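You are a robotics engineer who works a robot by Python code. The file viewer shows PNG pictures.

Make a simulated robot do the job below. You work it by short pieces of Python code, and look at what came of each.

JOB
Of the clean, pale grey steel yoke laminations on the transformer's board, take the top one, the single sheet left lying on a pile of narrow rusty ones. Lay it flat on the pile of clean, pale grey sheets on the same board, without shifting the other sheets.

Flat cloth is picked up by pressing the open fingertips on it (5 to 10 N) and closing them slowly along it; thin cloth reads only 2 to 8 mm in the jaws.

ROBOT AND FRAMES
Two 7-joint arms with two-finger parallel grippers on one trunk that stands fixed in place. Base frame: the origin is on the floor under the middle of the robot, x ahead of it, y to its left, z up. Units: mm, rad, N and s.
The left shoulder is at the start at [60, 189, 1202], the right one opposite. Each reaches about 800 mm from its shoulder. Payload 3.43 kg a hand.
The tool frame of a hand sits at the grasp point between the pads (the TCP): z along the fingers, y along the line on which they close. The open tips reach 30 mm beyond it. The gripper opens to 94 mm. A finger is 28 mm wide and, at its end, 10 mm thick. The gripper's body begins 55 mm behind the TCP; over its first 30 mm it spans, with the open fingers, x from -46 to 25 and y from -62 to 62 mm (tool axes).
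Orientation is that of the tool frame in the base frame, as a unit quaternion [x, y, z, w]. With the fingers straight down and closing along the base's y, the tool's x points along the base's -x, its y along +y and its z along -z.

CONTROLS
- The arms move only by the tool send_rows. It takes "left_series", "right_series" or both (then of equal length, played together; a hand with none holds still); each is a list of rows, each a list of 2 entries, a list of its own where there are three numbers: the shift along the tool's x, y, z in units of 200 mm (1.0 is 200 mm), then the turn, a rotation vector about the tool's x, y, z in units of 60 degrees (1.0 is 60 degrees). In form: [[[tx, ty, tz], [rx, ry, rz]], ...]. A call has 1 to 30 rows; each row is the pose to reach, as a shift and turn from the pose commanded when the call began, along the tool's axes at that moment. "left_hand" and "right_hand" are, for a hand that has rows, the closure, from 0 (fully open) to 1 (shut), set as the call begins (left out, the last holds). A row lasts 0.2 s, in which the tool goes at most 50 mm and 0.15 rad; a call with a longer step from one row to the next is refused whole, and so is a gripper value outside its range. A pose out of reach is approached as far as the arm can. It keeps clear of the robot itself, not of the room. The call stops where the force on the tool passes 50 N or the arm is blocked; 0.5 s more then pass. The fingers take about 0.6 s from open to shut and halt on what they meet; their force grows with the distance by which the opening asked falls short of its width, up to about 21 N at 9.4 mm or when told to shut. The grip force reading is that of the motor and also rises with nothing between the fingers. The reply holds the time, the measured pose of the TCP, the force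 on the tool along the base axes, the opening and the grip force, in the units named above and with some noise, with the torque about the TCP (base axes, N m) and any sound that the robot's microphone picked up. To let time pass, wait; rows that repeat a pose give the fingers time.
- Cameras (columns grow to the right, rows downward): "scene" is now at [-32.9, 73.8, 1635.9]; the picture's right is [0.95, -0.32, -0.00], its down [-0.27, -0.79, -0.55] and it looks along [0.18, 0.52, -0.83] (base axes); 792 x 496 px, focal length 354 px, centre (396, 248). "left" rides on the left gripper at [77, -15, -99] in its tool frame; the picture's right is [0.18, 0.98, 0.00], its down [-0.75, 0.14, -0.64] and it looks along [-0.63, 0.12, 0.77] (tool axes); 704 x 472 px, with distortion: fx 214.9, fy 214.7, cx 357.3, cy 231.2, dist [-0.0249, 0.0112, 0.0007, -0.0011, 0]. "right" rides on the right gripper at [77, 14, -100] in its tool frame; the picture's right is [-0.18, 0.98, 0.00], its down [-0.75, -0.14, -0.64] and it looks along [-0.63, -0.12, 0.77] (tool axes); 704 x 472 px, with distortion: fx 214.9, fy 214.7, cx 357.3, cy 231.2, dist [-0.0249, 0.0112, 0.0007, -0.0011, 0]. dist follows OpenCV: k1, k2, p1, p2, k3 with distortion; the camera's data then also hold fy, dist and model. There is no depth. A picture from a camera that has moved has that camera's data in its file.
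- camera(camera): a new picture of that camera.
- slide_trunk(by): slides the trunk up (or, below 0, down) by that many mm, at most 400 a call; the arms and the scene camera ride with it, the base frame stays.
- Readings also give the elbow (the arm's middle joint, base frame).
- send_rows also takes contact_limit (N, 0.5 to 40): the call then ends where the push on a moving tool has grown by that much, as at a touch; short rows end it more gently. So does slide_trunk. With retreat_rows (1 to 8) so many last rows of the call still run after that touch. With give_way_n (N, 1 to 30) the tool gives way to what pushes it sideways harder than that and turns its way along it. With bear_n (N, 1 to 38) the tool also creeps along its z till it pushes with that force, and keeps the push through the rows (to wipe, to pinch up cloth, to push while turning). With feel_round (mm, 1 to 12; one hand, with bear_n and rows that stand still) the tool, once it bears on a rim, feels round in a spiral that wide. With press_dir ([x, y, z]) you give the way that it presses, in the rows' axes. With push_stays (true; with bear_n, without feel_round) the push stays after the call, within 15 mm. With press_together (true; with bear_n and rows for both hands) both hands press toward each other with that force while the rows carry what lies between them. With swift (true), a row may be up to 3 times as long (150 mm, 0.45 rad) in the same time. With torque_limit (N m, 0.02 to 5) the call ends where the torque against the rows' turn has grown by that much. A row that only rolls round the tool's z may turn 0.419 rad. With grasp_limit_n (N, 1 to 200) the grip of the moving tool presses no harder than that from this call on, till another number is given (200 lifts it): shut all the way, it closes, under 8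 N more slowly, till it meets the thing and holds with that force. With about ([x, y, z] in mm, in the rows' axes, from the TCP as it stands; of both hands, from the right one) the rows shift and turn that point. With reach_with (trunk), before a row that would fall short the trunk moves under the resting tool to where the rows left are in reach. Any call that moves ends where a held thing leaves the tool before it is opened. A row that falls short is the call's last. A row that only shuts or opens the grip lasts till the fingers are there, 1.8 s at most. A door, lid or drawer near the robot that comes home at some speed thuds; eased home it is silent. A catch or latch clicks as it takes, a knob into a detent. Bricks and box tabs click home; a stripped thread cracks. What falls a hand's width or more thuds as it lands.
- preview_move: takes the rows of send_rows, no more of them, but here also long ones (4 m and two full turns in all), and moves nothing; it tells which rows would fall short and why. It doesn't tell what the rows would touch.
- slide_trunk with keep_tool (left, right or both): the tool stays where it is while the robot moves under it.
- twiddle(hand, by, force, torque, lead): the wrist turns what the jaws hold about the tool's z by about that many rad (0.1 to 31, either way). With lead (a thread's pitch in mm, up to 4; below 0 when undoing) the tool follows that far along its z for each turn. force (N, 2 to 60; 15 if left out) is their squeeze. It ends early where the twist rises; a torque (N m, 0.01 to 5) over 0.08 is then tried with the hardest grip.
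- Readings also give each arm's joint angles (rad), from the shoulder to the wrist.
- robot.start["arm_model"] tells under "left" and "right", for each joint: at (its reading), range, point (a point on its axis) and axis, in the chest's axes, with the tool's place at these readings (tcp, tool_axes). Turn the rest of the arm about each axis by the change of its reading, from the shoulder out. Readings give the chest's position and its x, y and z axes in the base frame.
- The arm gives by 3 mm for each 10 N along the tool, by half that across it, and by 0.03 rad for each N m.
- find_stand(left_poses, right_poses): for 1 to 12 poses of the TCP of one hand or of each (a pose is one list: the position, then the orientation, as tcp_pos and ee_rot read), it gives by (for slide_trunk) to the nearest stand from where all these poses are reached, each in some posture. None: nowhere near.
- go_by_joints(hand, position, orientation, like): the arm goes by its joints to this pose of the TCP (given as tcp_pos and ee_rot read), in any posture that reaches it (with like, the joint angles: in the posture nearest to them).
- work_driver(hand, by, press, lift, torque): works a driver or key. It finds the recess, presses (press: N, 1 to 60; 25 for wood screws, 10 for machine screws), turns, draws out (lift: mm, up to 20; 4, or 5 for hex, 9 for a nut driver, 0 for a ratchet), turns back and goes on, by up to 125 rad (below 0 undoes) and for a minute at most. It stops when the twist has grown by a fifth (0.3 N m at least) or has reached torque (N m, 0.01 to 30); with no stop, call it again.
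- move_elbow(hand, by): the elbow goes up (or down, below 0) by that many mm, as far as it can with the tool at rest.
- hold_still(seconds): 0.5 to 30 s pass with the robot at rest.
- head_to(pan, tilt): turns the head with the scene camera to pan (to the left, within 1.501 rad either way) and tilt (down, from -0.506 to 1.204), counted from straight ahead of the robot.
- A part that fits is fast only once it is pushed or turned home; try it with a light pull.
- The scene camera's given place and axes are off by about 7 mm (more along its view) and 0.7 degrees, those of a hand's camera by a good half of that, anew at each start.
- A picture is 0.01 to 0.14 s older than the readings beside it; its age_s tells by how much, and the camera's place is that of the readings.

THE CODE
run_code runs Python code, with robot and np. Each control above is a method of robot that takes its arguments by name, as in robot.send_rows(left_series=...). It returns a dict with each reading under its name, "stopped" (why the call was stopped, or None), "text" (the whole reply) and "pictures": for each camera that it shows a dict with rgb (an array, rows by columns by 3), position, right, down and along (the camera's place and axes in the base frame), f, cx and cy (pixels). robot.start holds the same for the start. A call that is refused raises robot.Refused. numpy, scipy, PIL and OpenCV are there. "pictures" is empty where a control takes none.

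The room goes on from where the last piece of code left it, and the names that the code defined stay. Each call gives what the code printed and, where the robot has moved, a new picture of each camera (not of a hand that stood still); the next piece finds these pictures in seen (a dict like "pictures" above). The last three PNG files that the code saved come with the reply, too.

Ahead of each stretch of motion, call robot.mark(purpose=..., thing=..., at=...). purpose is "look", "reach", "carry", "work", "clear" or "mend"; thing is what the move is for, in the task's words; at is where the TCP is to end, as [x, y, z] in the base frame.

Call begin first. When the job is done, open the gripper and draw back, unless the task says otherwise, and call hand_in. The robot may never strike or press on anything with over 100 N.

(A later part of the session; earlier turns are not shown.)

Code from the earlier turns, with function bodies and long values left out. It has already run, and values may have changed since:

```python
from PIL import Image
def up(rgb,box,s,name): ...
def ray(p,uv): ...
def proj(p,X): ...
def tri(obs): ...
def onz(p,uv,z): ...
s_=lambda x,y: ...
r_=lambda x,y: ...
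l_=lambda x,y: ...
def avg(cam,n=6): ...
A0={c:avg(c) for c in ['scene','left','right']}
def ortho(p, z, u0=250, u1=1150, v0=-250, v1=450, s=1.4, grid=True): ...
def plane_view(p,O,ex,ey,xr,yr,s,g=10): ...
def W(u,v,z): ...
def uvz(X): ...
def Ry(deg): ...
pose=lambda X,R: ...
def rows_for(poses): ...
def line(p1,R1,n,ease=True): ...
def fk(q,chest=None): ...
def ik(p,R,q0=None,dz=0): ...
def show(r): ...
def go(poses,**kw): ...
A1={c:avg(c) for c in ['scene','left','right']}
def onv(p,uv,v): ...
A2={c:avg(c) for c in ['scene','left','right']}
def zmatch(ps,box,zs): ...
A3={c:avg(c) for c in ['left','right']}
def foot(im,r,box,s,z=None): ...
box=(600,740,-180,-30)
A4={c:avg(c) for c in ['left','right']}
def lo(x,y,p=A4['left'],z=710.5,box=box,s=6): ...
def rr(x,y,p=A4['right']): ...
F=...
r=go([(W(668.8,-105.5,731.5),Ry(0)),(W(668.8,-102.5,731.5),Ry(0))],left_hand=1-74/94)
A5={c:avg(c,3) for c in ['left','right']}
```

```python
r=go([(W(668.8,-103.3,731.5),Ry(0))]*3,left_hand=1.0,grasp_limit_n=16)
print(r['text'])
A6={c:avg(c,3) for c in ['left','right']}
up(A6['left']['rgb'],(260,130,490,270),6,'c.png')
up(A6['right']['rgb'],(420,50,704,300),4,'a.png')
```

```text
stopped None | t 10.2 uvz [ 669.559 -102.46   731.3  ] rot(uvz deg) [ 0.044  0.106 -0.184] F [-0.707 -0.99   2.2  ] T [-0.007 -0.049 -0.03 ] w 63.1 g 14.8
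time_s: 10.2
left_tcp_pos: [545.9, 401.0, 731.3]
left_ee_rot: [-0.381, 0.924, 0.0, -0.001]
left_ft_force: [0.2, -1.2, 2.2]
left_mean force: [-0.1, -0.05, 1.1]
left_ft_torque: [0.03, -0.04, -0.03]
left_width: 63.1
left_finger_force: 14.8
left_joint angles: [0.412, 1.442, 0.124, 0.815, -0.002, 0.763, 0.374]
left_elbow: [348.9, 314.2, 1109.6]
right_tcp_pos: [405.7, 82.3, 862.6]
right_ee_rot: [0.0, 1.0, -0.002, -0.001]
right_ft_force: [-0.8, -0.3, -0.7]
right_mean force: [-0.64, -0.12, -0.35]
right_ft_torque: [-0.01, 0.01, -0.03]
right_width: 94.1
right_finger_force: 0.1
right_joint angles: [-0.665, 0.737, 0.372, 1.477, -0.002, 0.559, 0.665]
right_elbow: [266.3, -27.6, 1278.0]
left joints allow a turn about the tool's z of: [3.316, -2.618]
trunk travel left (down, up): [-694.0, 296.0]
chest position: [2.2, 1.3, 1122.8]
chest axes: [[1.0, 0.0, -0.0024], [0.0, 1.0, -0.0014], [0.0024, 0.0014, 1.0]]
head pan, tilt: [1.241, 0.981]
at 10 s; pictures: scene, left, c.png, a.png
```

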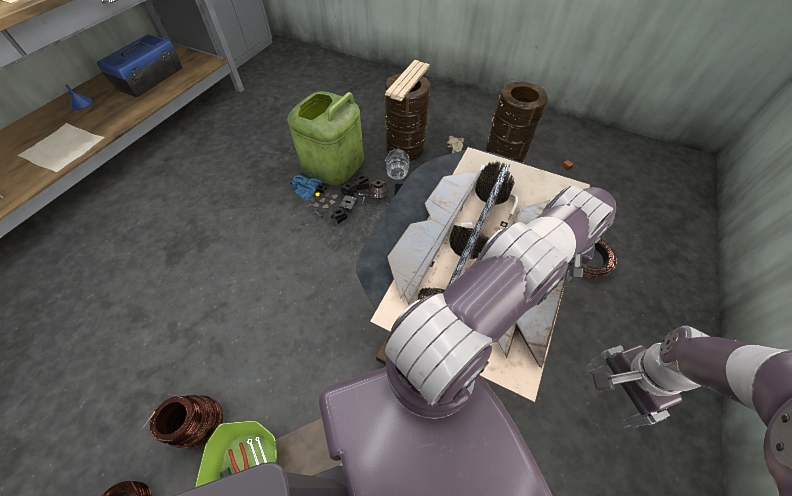

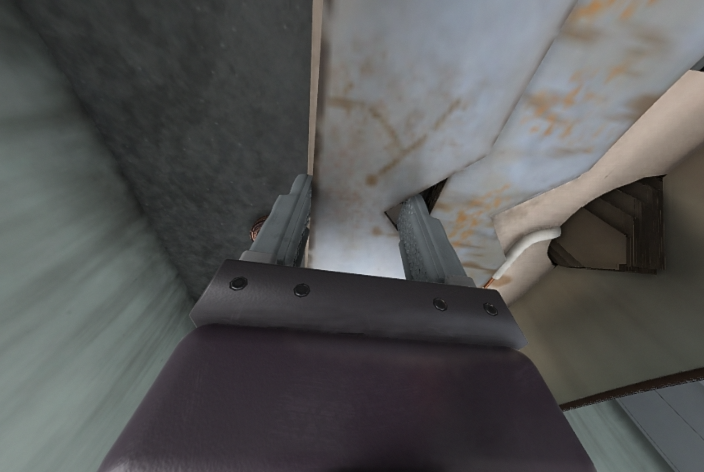

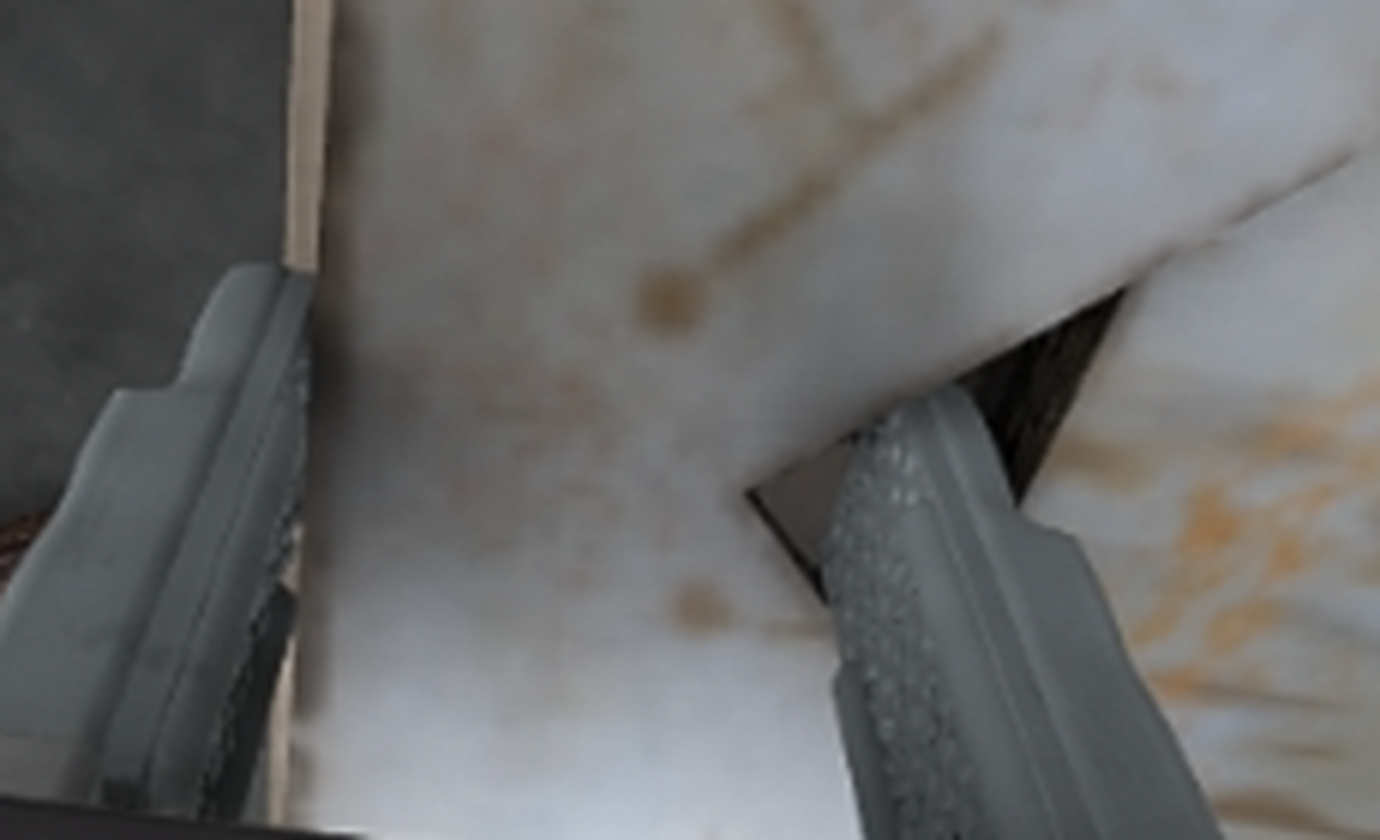

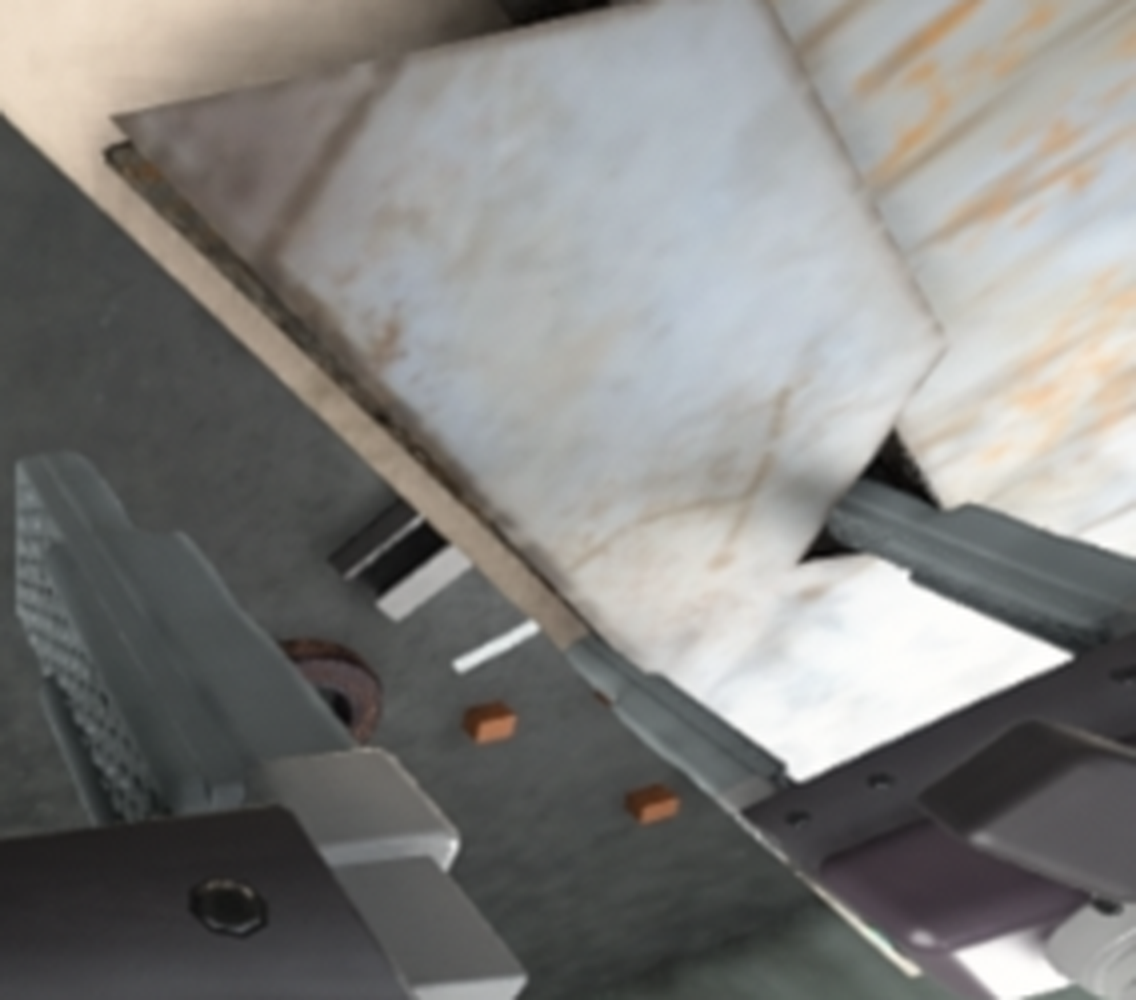

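```python
robot.mark(purpose='carry',thing='single pale grey sheet, to the pile of clean pale grey sheets',at=list(map(float,W(688,258,722))))
r=go(line(W(668.8,-103.3,756),Ry(0),5))
A7={c:avg(c,3) for c in ['left','right','scene']}
up(A7['left']['rgb'],(260,130,490,270),6,'c.png')
up(A7['right']['rgb'],(420,30,704,300),4,'a.png')
```

```text
stopped None | t 11.5 uvz [ 668.357 -102.389  753.8  ] rot(uvz deg) [ 0.088  0.212 -0.184] F [ 0.212  0.354 -2.2  ] T [-0.057  0.014  0.02 ] w 63.1 g 14.2
at 12 s; pictures: scene, left, c.png, a.png
```

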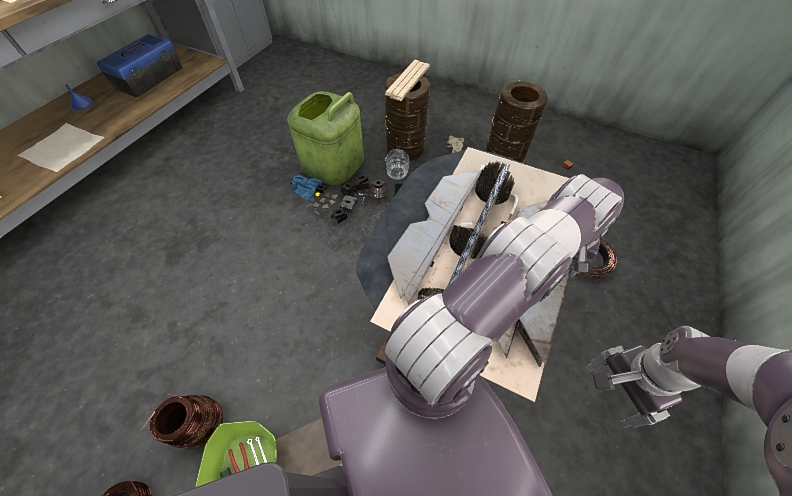

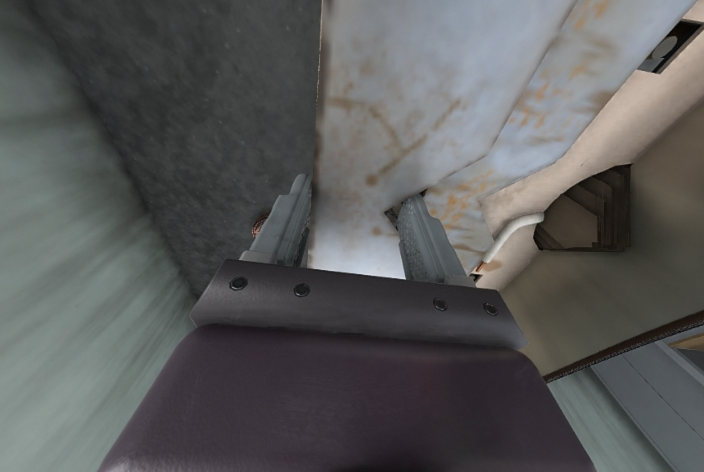

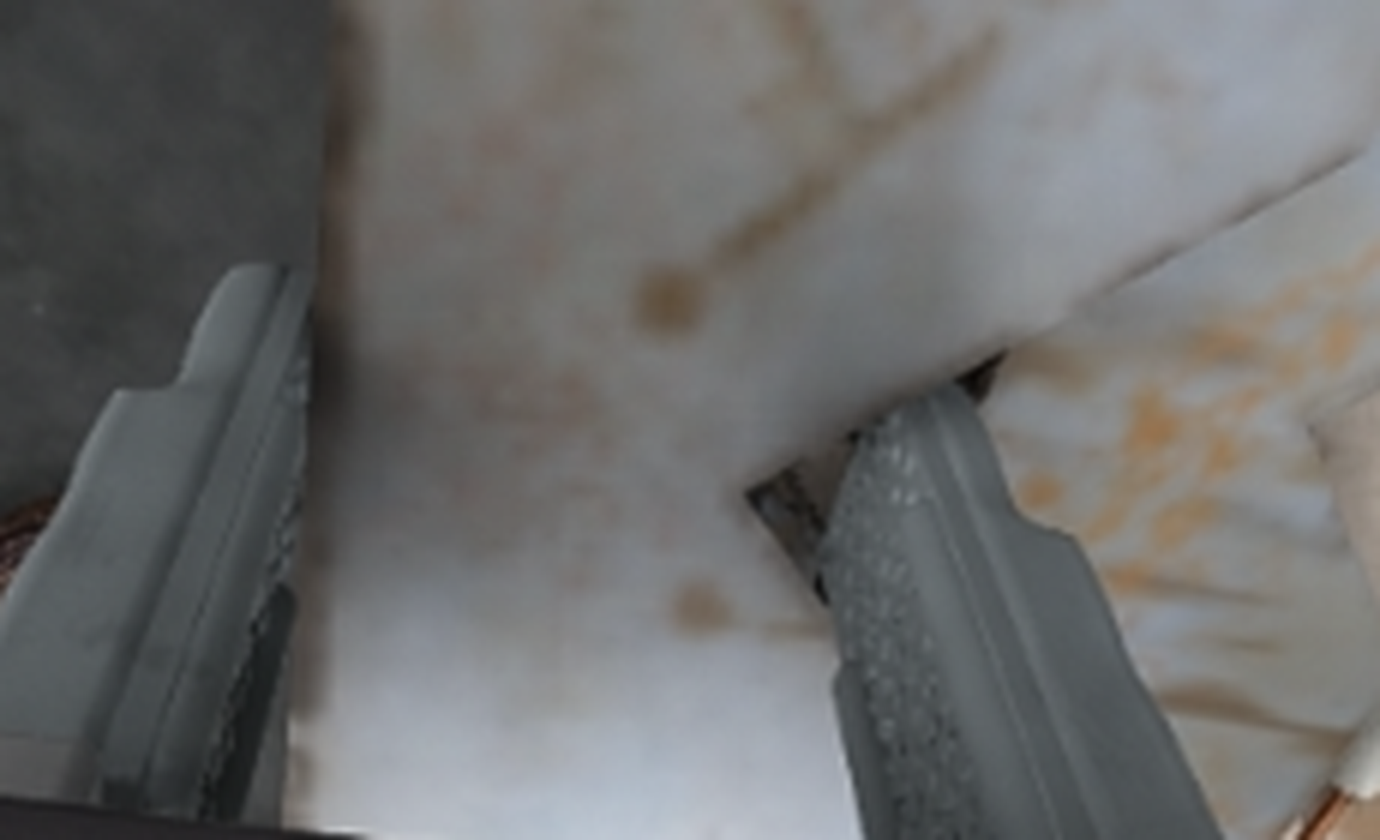

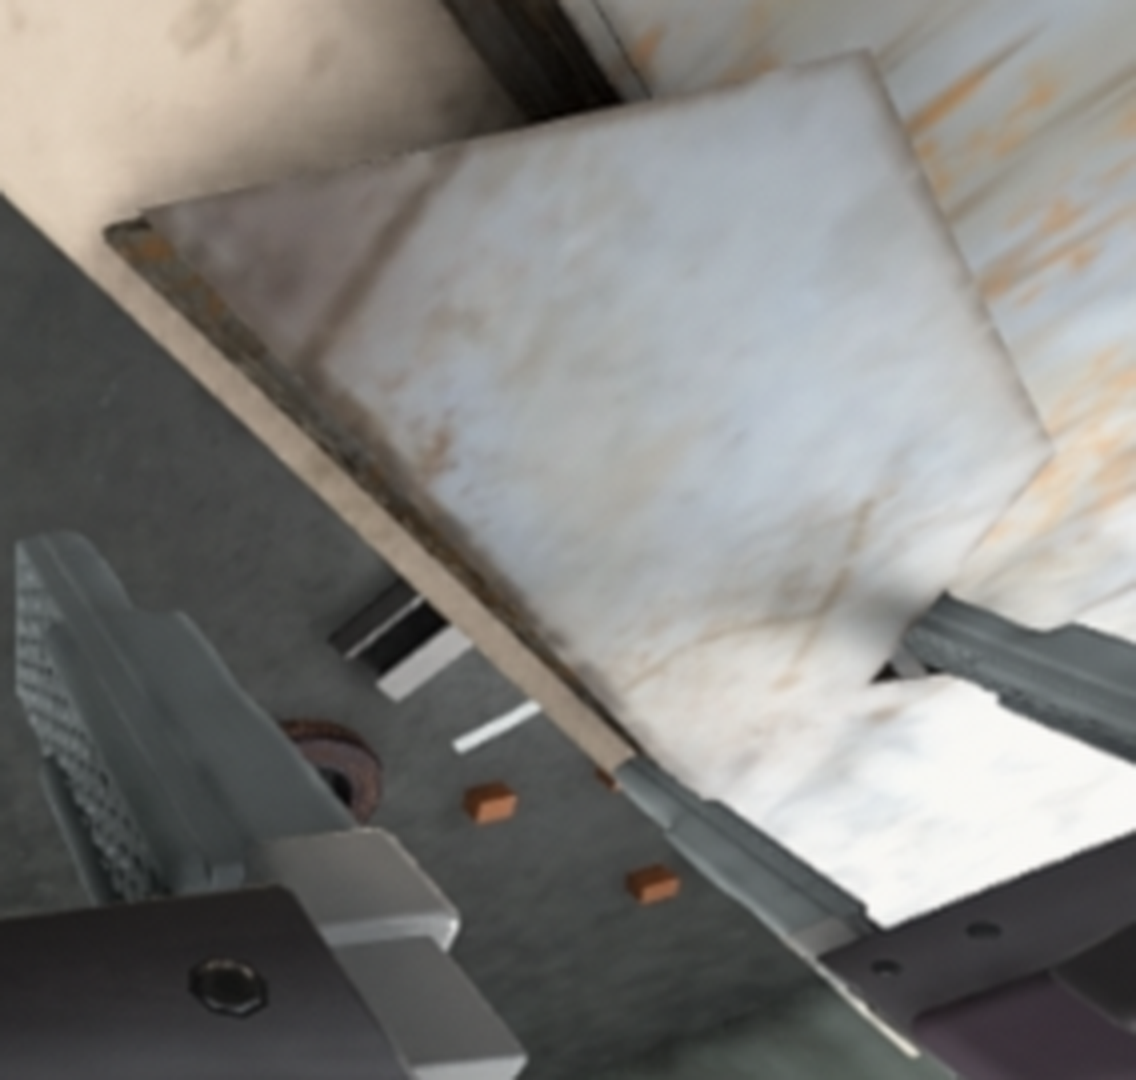

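```python
t6=onz(A6['right'],(420+111/4-.5,50+120/4-.5),708)
o,d=ray(A7['right'],(420+141/4-.5,30+211/4-.5))
s=((t6-o)[:2]@d[:2])/(d[:2]@d[:2]);print('tip',uvz(t6),uvz(o+s*d))
bx=(370,1010,180,360)
Image.fromarray(np.hstack([ortho(p,690,*bx,2.2,grid=20) for p in [A1['scene'],A7['scene'],A0['left'],A1['left']]])).save('b.png')
from scipy.interpolate import CubicSpline, BSpline
ctrl=np.array([[668.8,-103.3,756],[668.8,-103.3,830],[672,-50,882],[680,90,885],[688,235,885],[688,262,850],[688,262,790]])
k=3;kn=np.r_[[0]*k,np.linspace(0,1,len(ctrl)-k+1),[1]*k];bs=BSpline(kn,ctrl,k)
tt=np.linspace(0,1,500);pp=bs(tt);L=np.r_[0,np.cumsum(np.linalg.norm(np.diff(pp,axis=0),axis=1))]
n=22;path=[]
for i in range(1,n+1):
    t=i/n;e=t*t*(3-2*t);q=bs(np.interp(e*L[-1],L,tt));path.append((W(*q),Ry(-3.2*e)))
print(np.array([uvz(p) for p,_ in path]).round())
print(robot.preview_move(left_series=rows_for(path))['text'])
```

```text
tip [ 384.375 -131.363  708.   ] [ 384.563 -131.825  730.011]
[[ 669. -103.  759.]
 [ 669. -103.  768.]
 [ 669. -102.  782.]
 [ 669.  -99.  800.]
 [ 669.  -93.  821.]
 [ 670.  -79.  843.]
 [ 672.  -57.  862.]
 [ 673.  -29.  873.]
 [ 675.    3.  880.]
 [ 677.   37.  883.]
 [ 679.   71.  884.]
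 [ 681.  106.  885.]
 [ 683.  140.  884.]
 [ 684.  172.  883.]
 [ 686.  203.  880.]
 [ 687.  231.  871.]
 [ 688.  250.  855.]
 [ 688.  258.  834.]
 [ 688.  261.  816.]
 [ 688.  262.  802.]
 [ 688.  262.  793.]
 [ 688.  262.  790.]]
every row is in reach
at 12 s; pictures: scene, b.png
```

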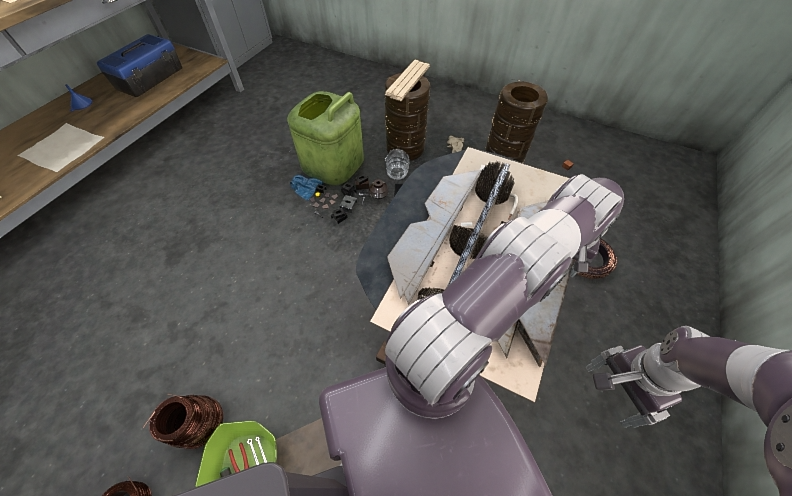

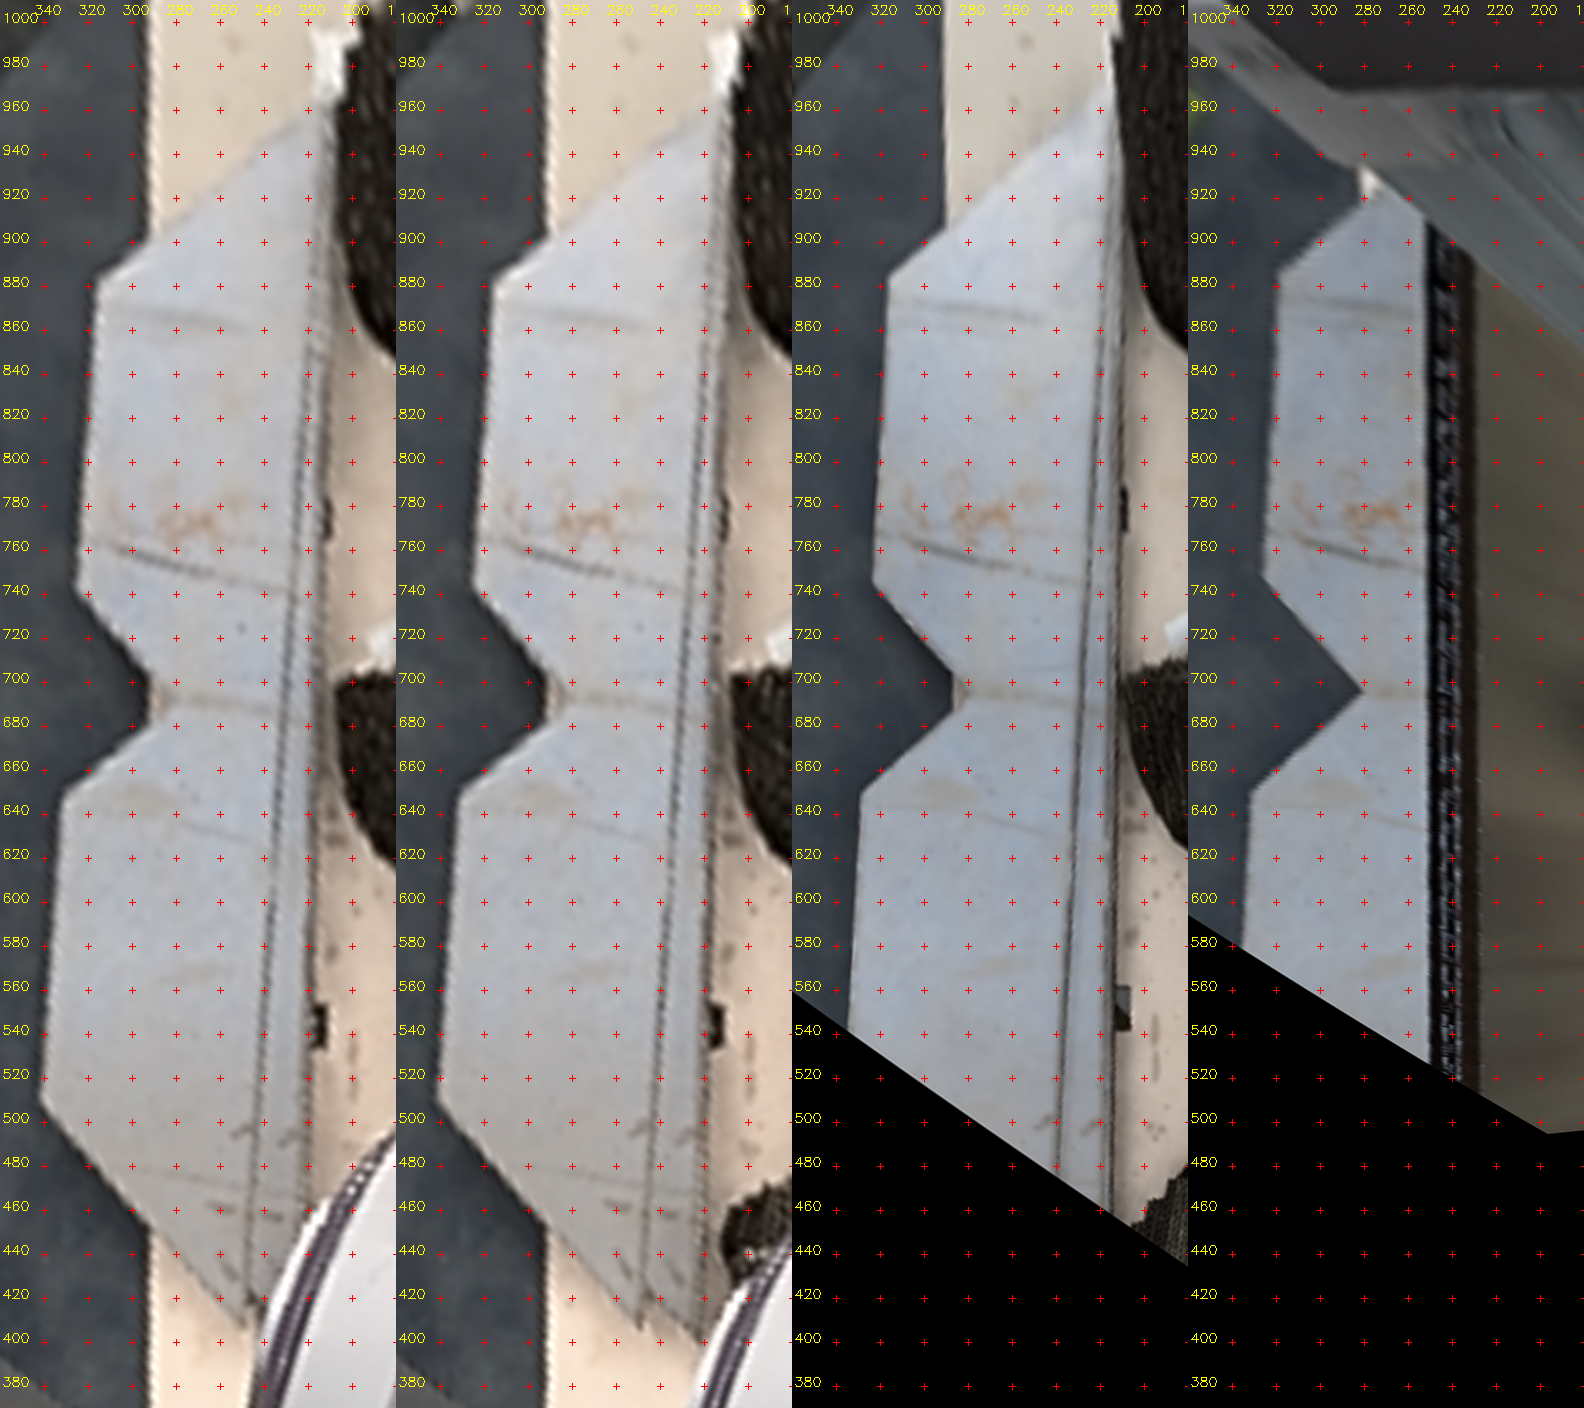

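```python
ctrl=np.array([[668.8,-103.3,756],[668.8,-103.3,825],[672,-50,872],[682,90,875],[692,235,875],[692,261,845],[692,261,790]])
bs=BSpline(kn,ctrl,k);pp=bs(tt);L=np.r_[0,np.cumsum(np.linalg.norm(np.diff(pp,axis=0),axis=1))]
path=[]
for i in range(1,n+1):
    t=i/n;e=t*t*(3-2*t);q=bs(np.interp(e*L[-1],L,tt));path.append((W(*q),Ry(-3.2*e)))
robot.mark(purpose='carry',thing='single pale grey sheet, to the pile of clean pale grey sheets',at=list(map(float,W(692,260,720))))
r=go(path)
A8={c:avg(c,3) for c in ['left','right','scene']}
print(uvz(A8['left']['position']))
up(A8['left']['rgb'],(220,0,600,290),3.5,'c.png')
up(A8['right']['rgb'],(420,30,704,300),4,'a.png')
up(A8['scene']['rgb'],(330,120,610,410),4,'b.png')
```

```text
stopped None | t 16.3 uvz [692.54  261.771 789.2  ] rot(uvz deg) [ 0.168 -0.194 -2.909] F [-0.636  0.212 -3.   ] T [-0.028 -0.     0.03 ] w 63.1 g 14.6
[613.698 250.104 889.2  ]
at 16 s; pictures: scene, left, c.png, a.png, b.png
```

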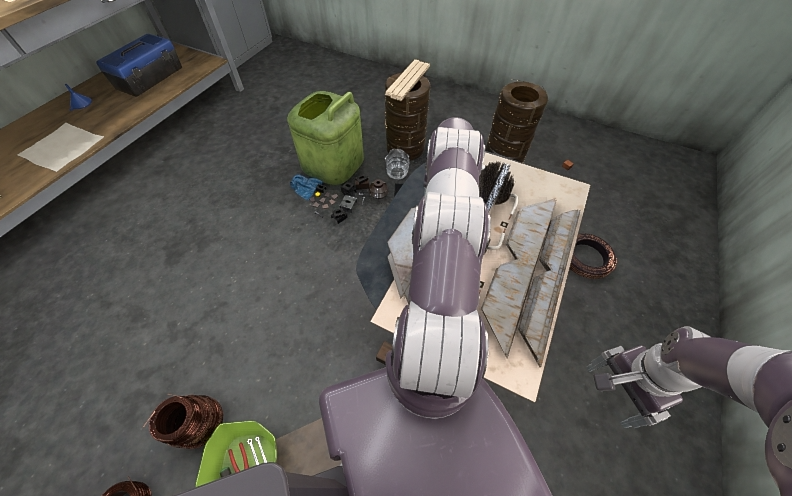

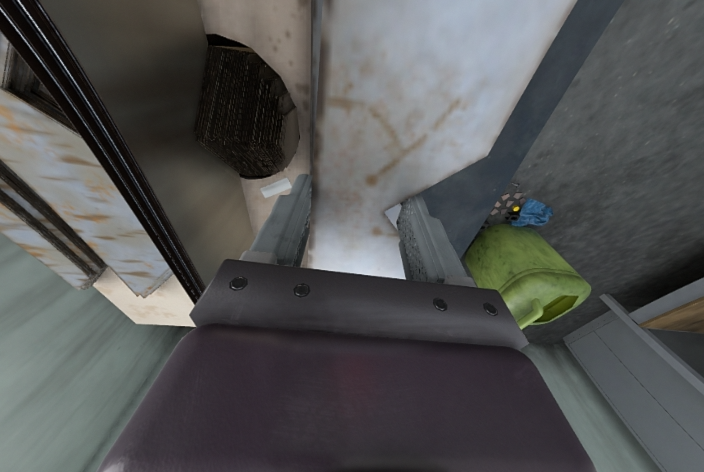

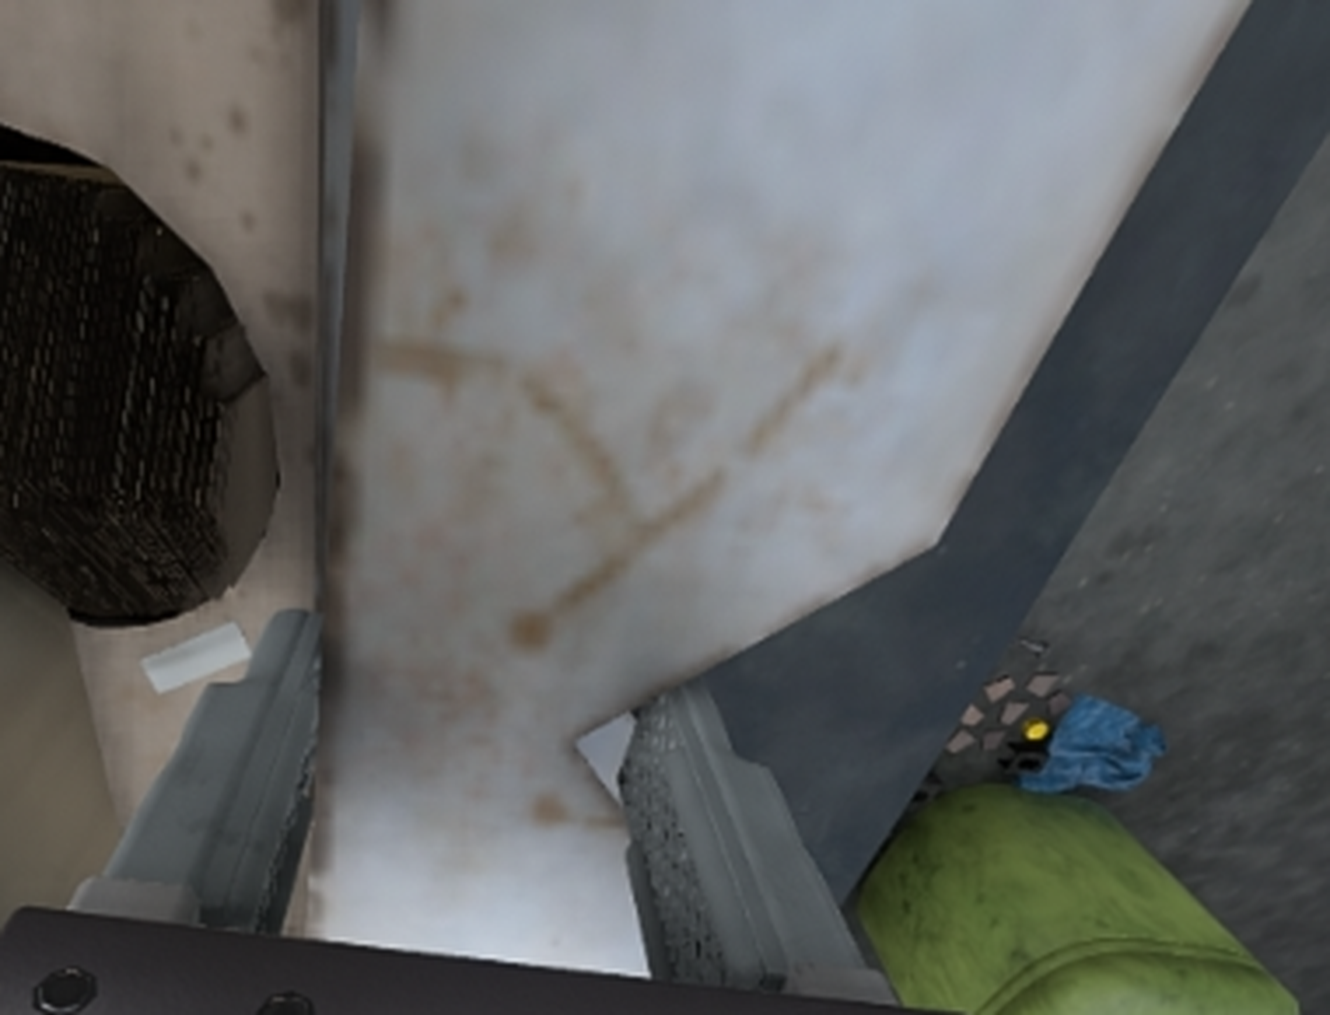

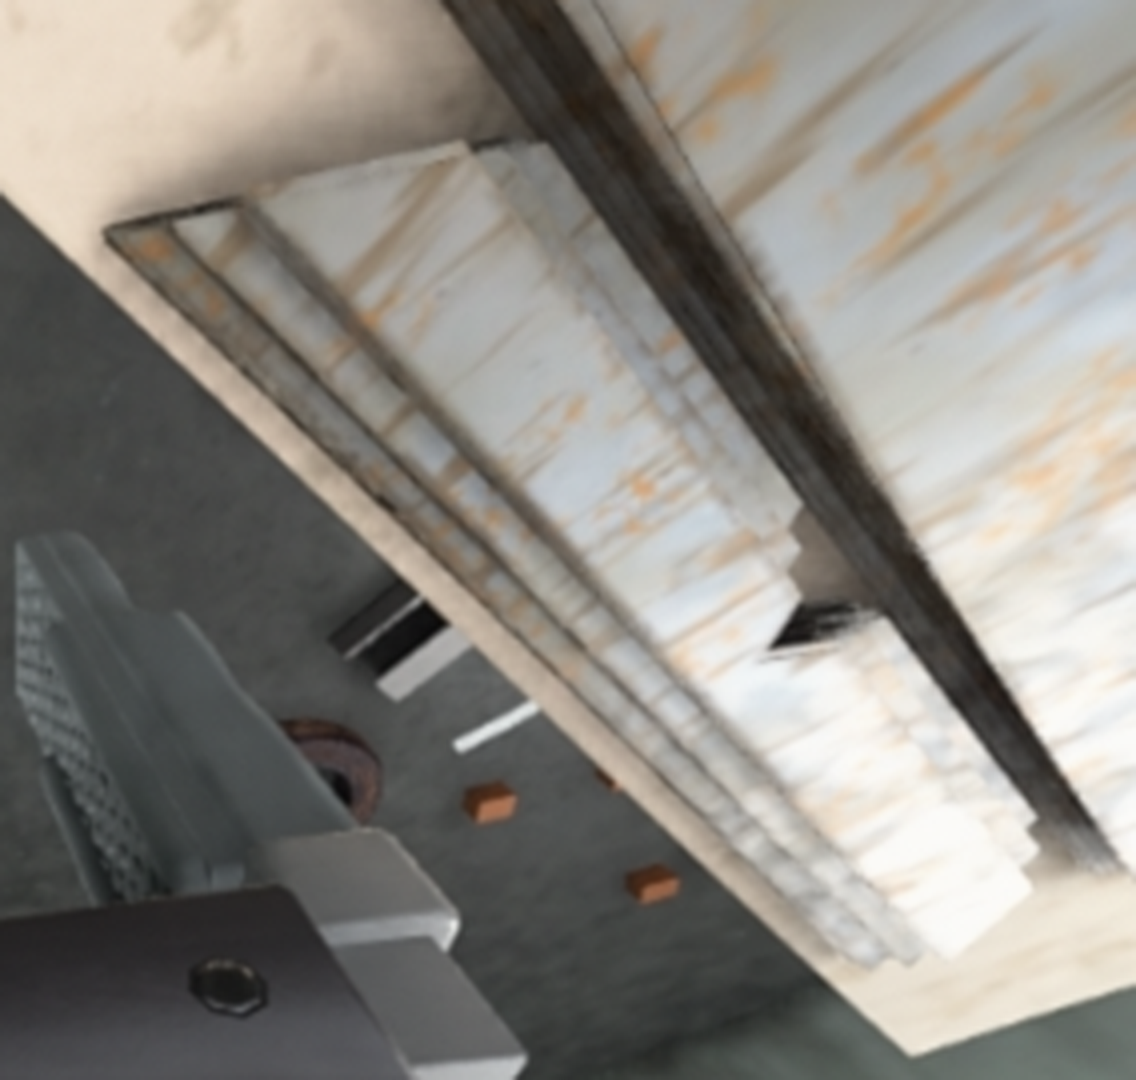

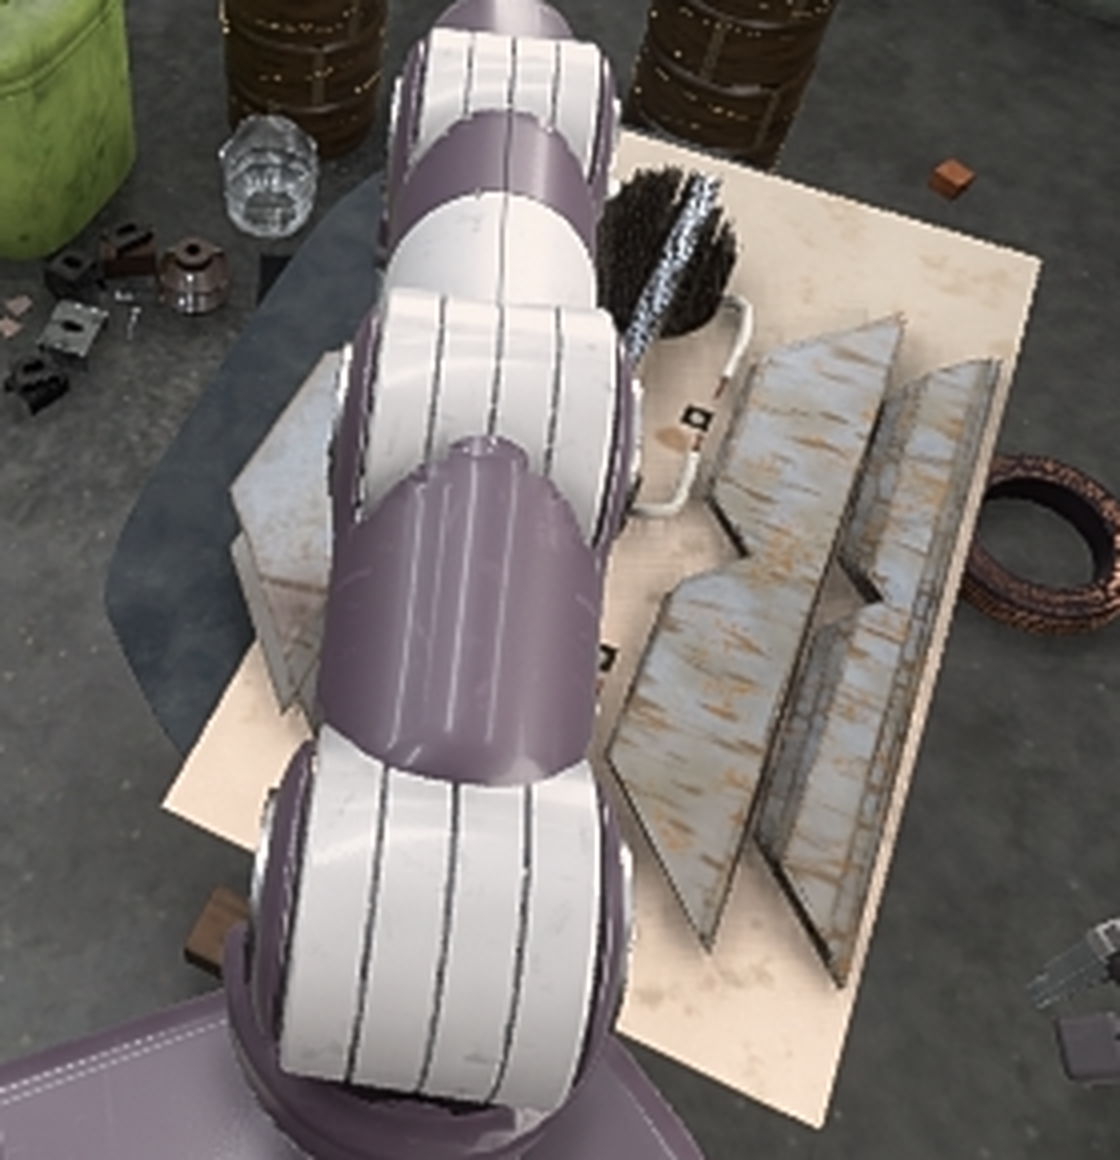

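```python
bx=(540,780,140,340)
Image.fromarray(np.hstack([ortho(p,688,*bx,4,grid=20) for p in [A0['left'],A8['left']]])).save('b.png')
print('board',zmatch([A0['left'],A8['left']],(575,615,165,208),np.arange(670,700,.5)))
print('board2',zmatch([A1['left'],A3['left']],(735,760,60,90),np.arange(670,700,.5)))
print('pile',zmatch([A1['left'],A7['scene']],(735,800,255,310),np.arange(680,715,.5)))
# held sheet vs pile in the scene camera
for z in (765,):
    print('held corner',uvz(onz(A8['scene'],(330+230/4-.5,120+490/4-.5),z)),'tip',uvz(onz(A8['scene'],(330+290/4-.5,120+690/4-.5),z)))
print('pile corner',uvz(onz(A8['scene'],(330+230/4-.5,120+548/4-.5),689)),'tip',uvz(onz(A8['scene'],(330+283/4-.5,120+714/4-.5),689)))
```

```text
board (np.float64(674.5), 0.1)
board2 (np.float64(686.5), 0.832)
pile (np.float64(688.0), 0.469)
held corner [509.047 339.316 765.   ] tip [391.052 237.653 765.   ]
pile corner [509.478 341.413 689.   ] tip [407.439 249.599 689.   ]
at 16 s; pictures: b.png
```

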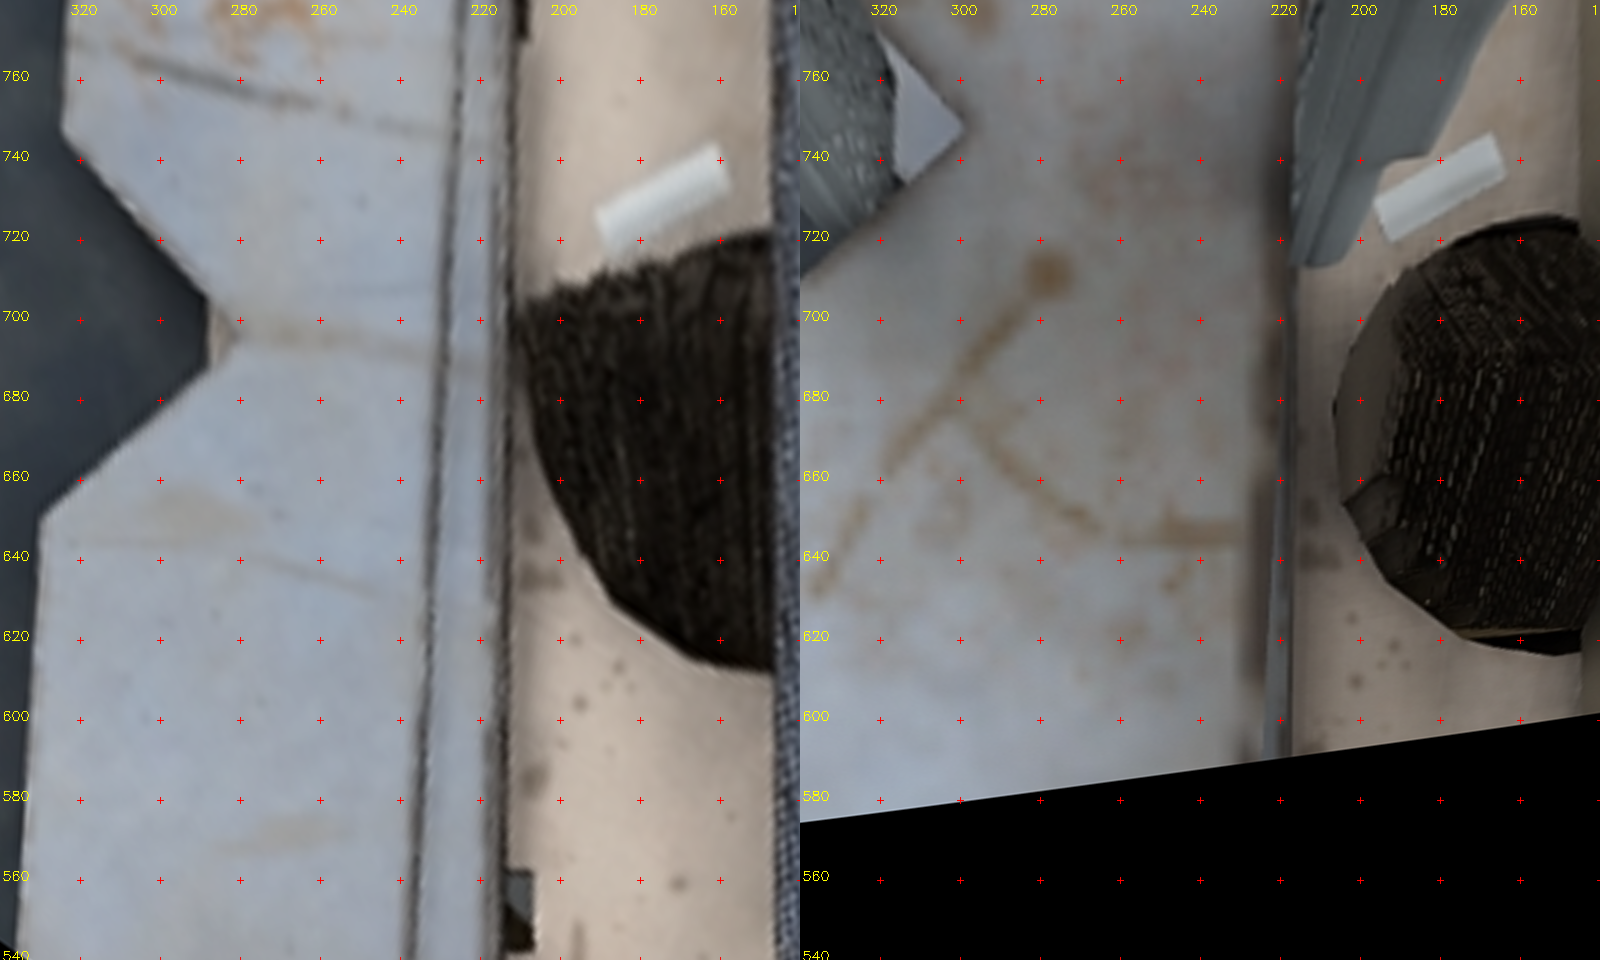

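```python
r=go(line(W(692.5,262.5,731),Ry(-3.3),6))
A9={c:avg(c,3) for c in ['left','scene']}
print(uvz(A9['left']['position']))
up(A9['left']['rgb'],(220,0,600,290),3.5,'c.png')
bx=(580,780,160,360)
Image.fromarray(np.hstack([ortho(p,686,*bx,4,grid=20) for p in [A8['left'],A9['left']]])).save('b.png')
print('board',zmatch([A8['left'],A9['left']],(604,630,188,212),np.arange(670,700,.5)))
up(A9['scene']['rgb'],(365,195,435,330),8,'a.png')
```

```text
stopped None | t 17.9 uvz [691.48  264.387 732.1  ] rot(uvz deg) [-0.106  0.044 -3.526] F [ 0.071  0.212 -2.4  ] T [-0.057 -0.014  0.   ] w 63.1 g 15.1
[613.91  255.831 831.3  ]
board (np.float64(670.0), 0.797)
at 18 s; pictures: scene, left, c.png, b.png, a.png
```

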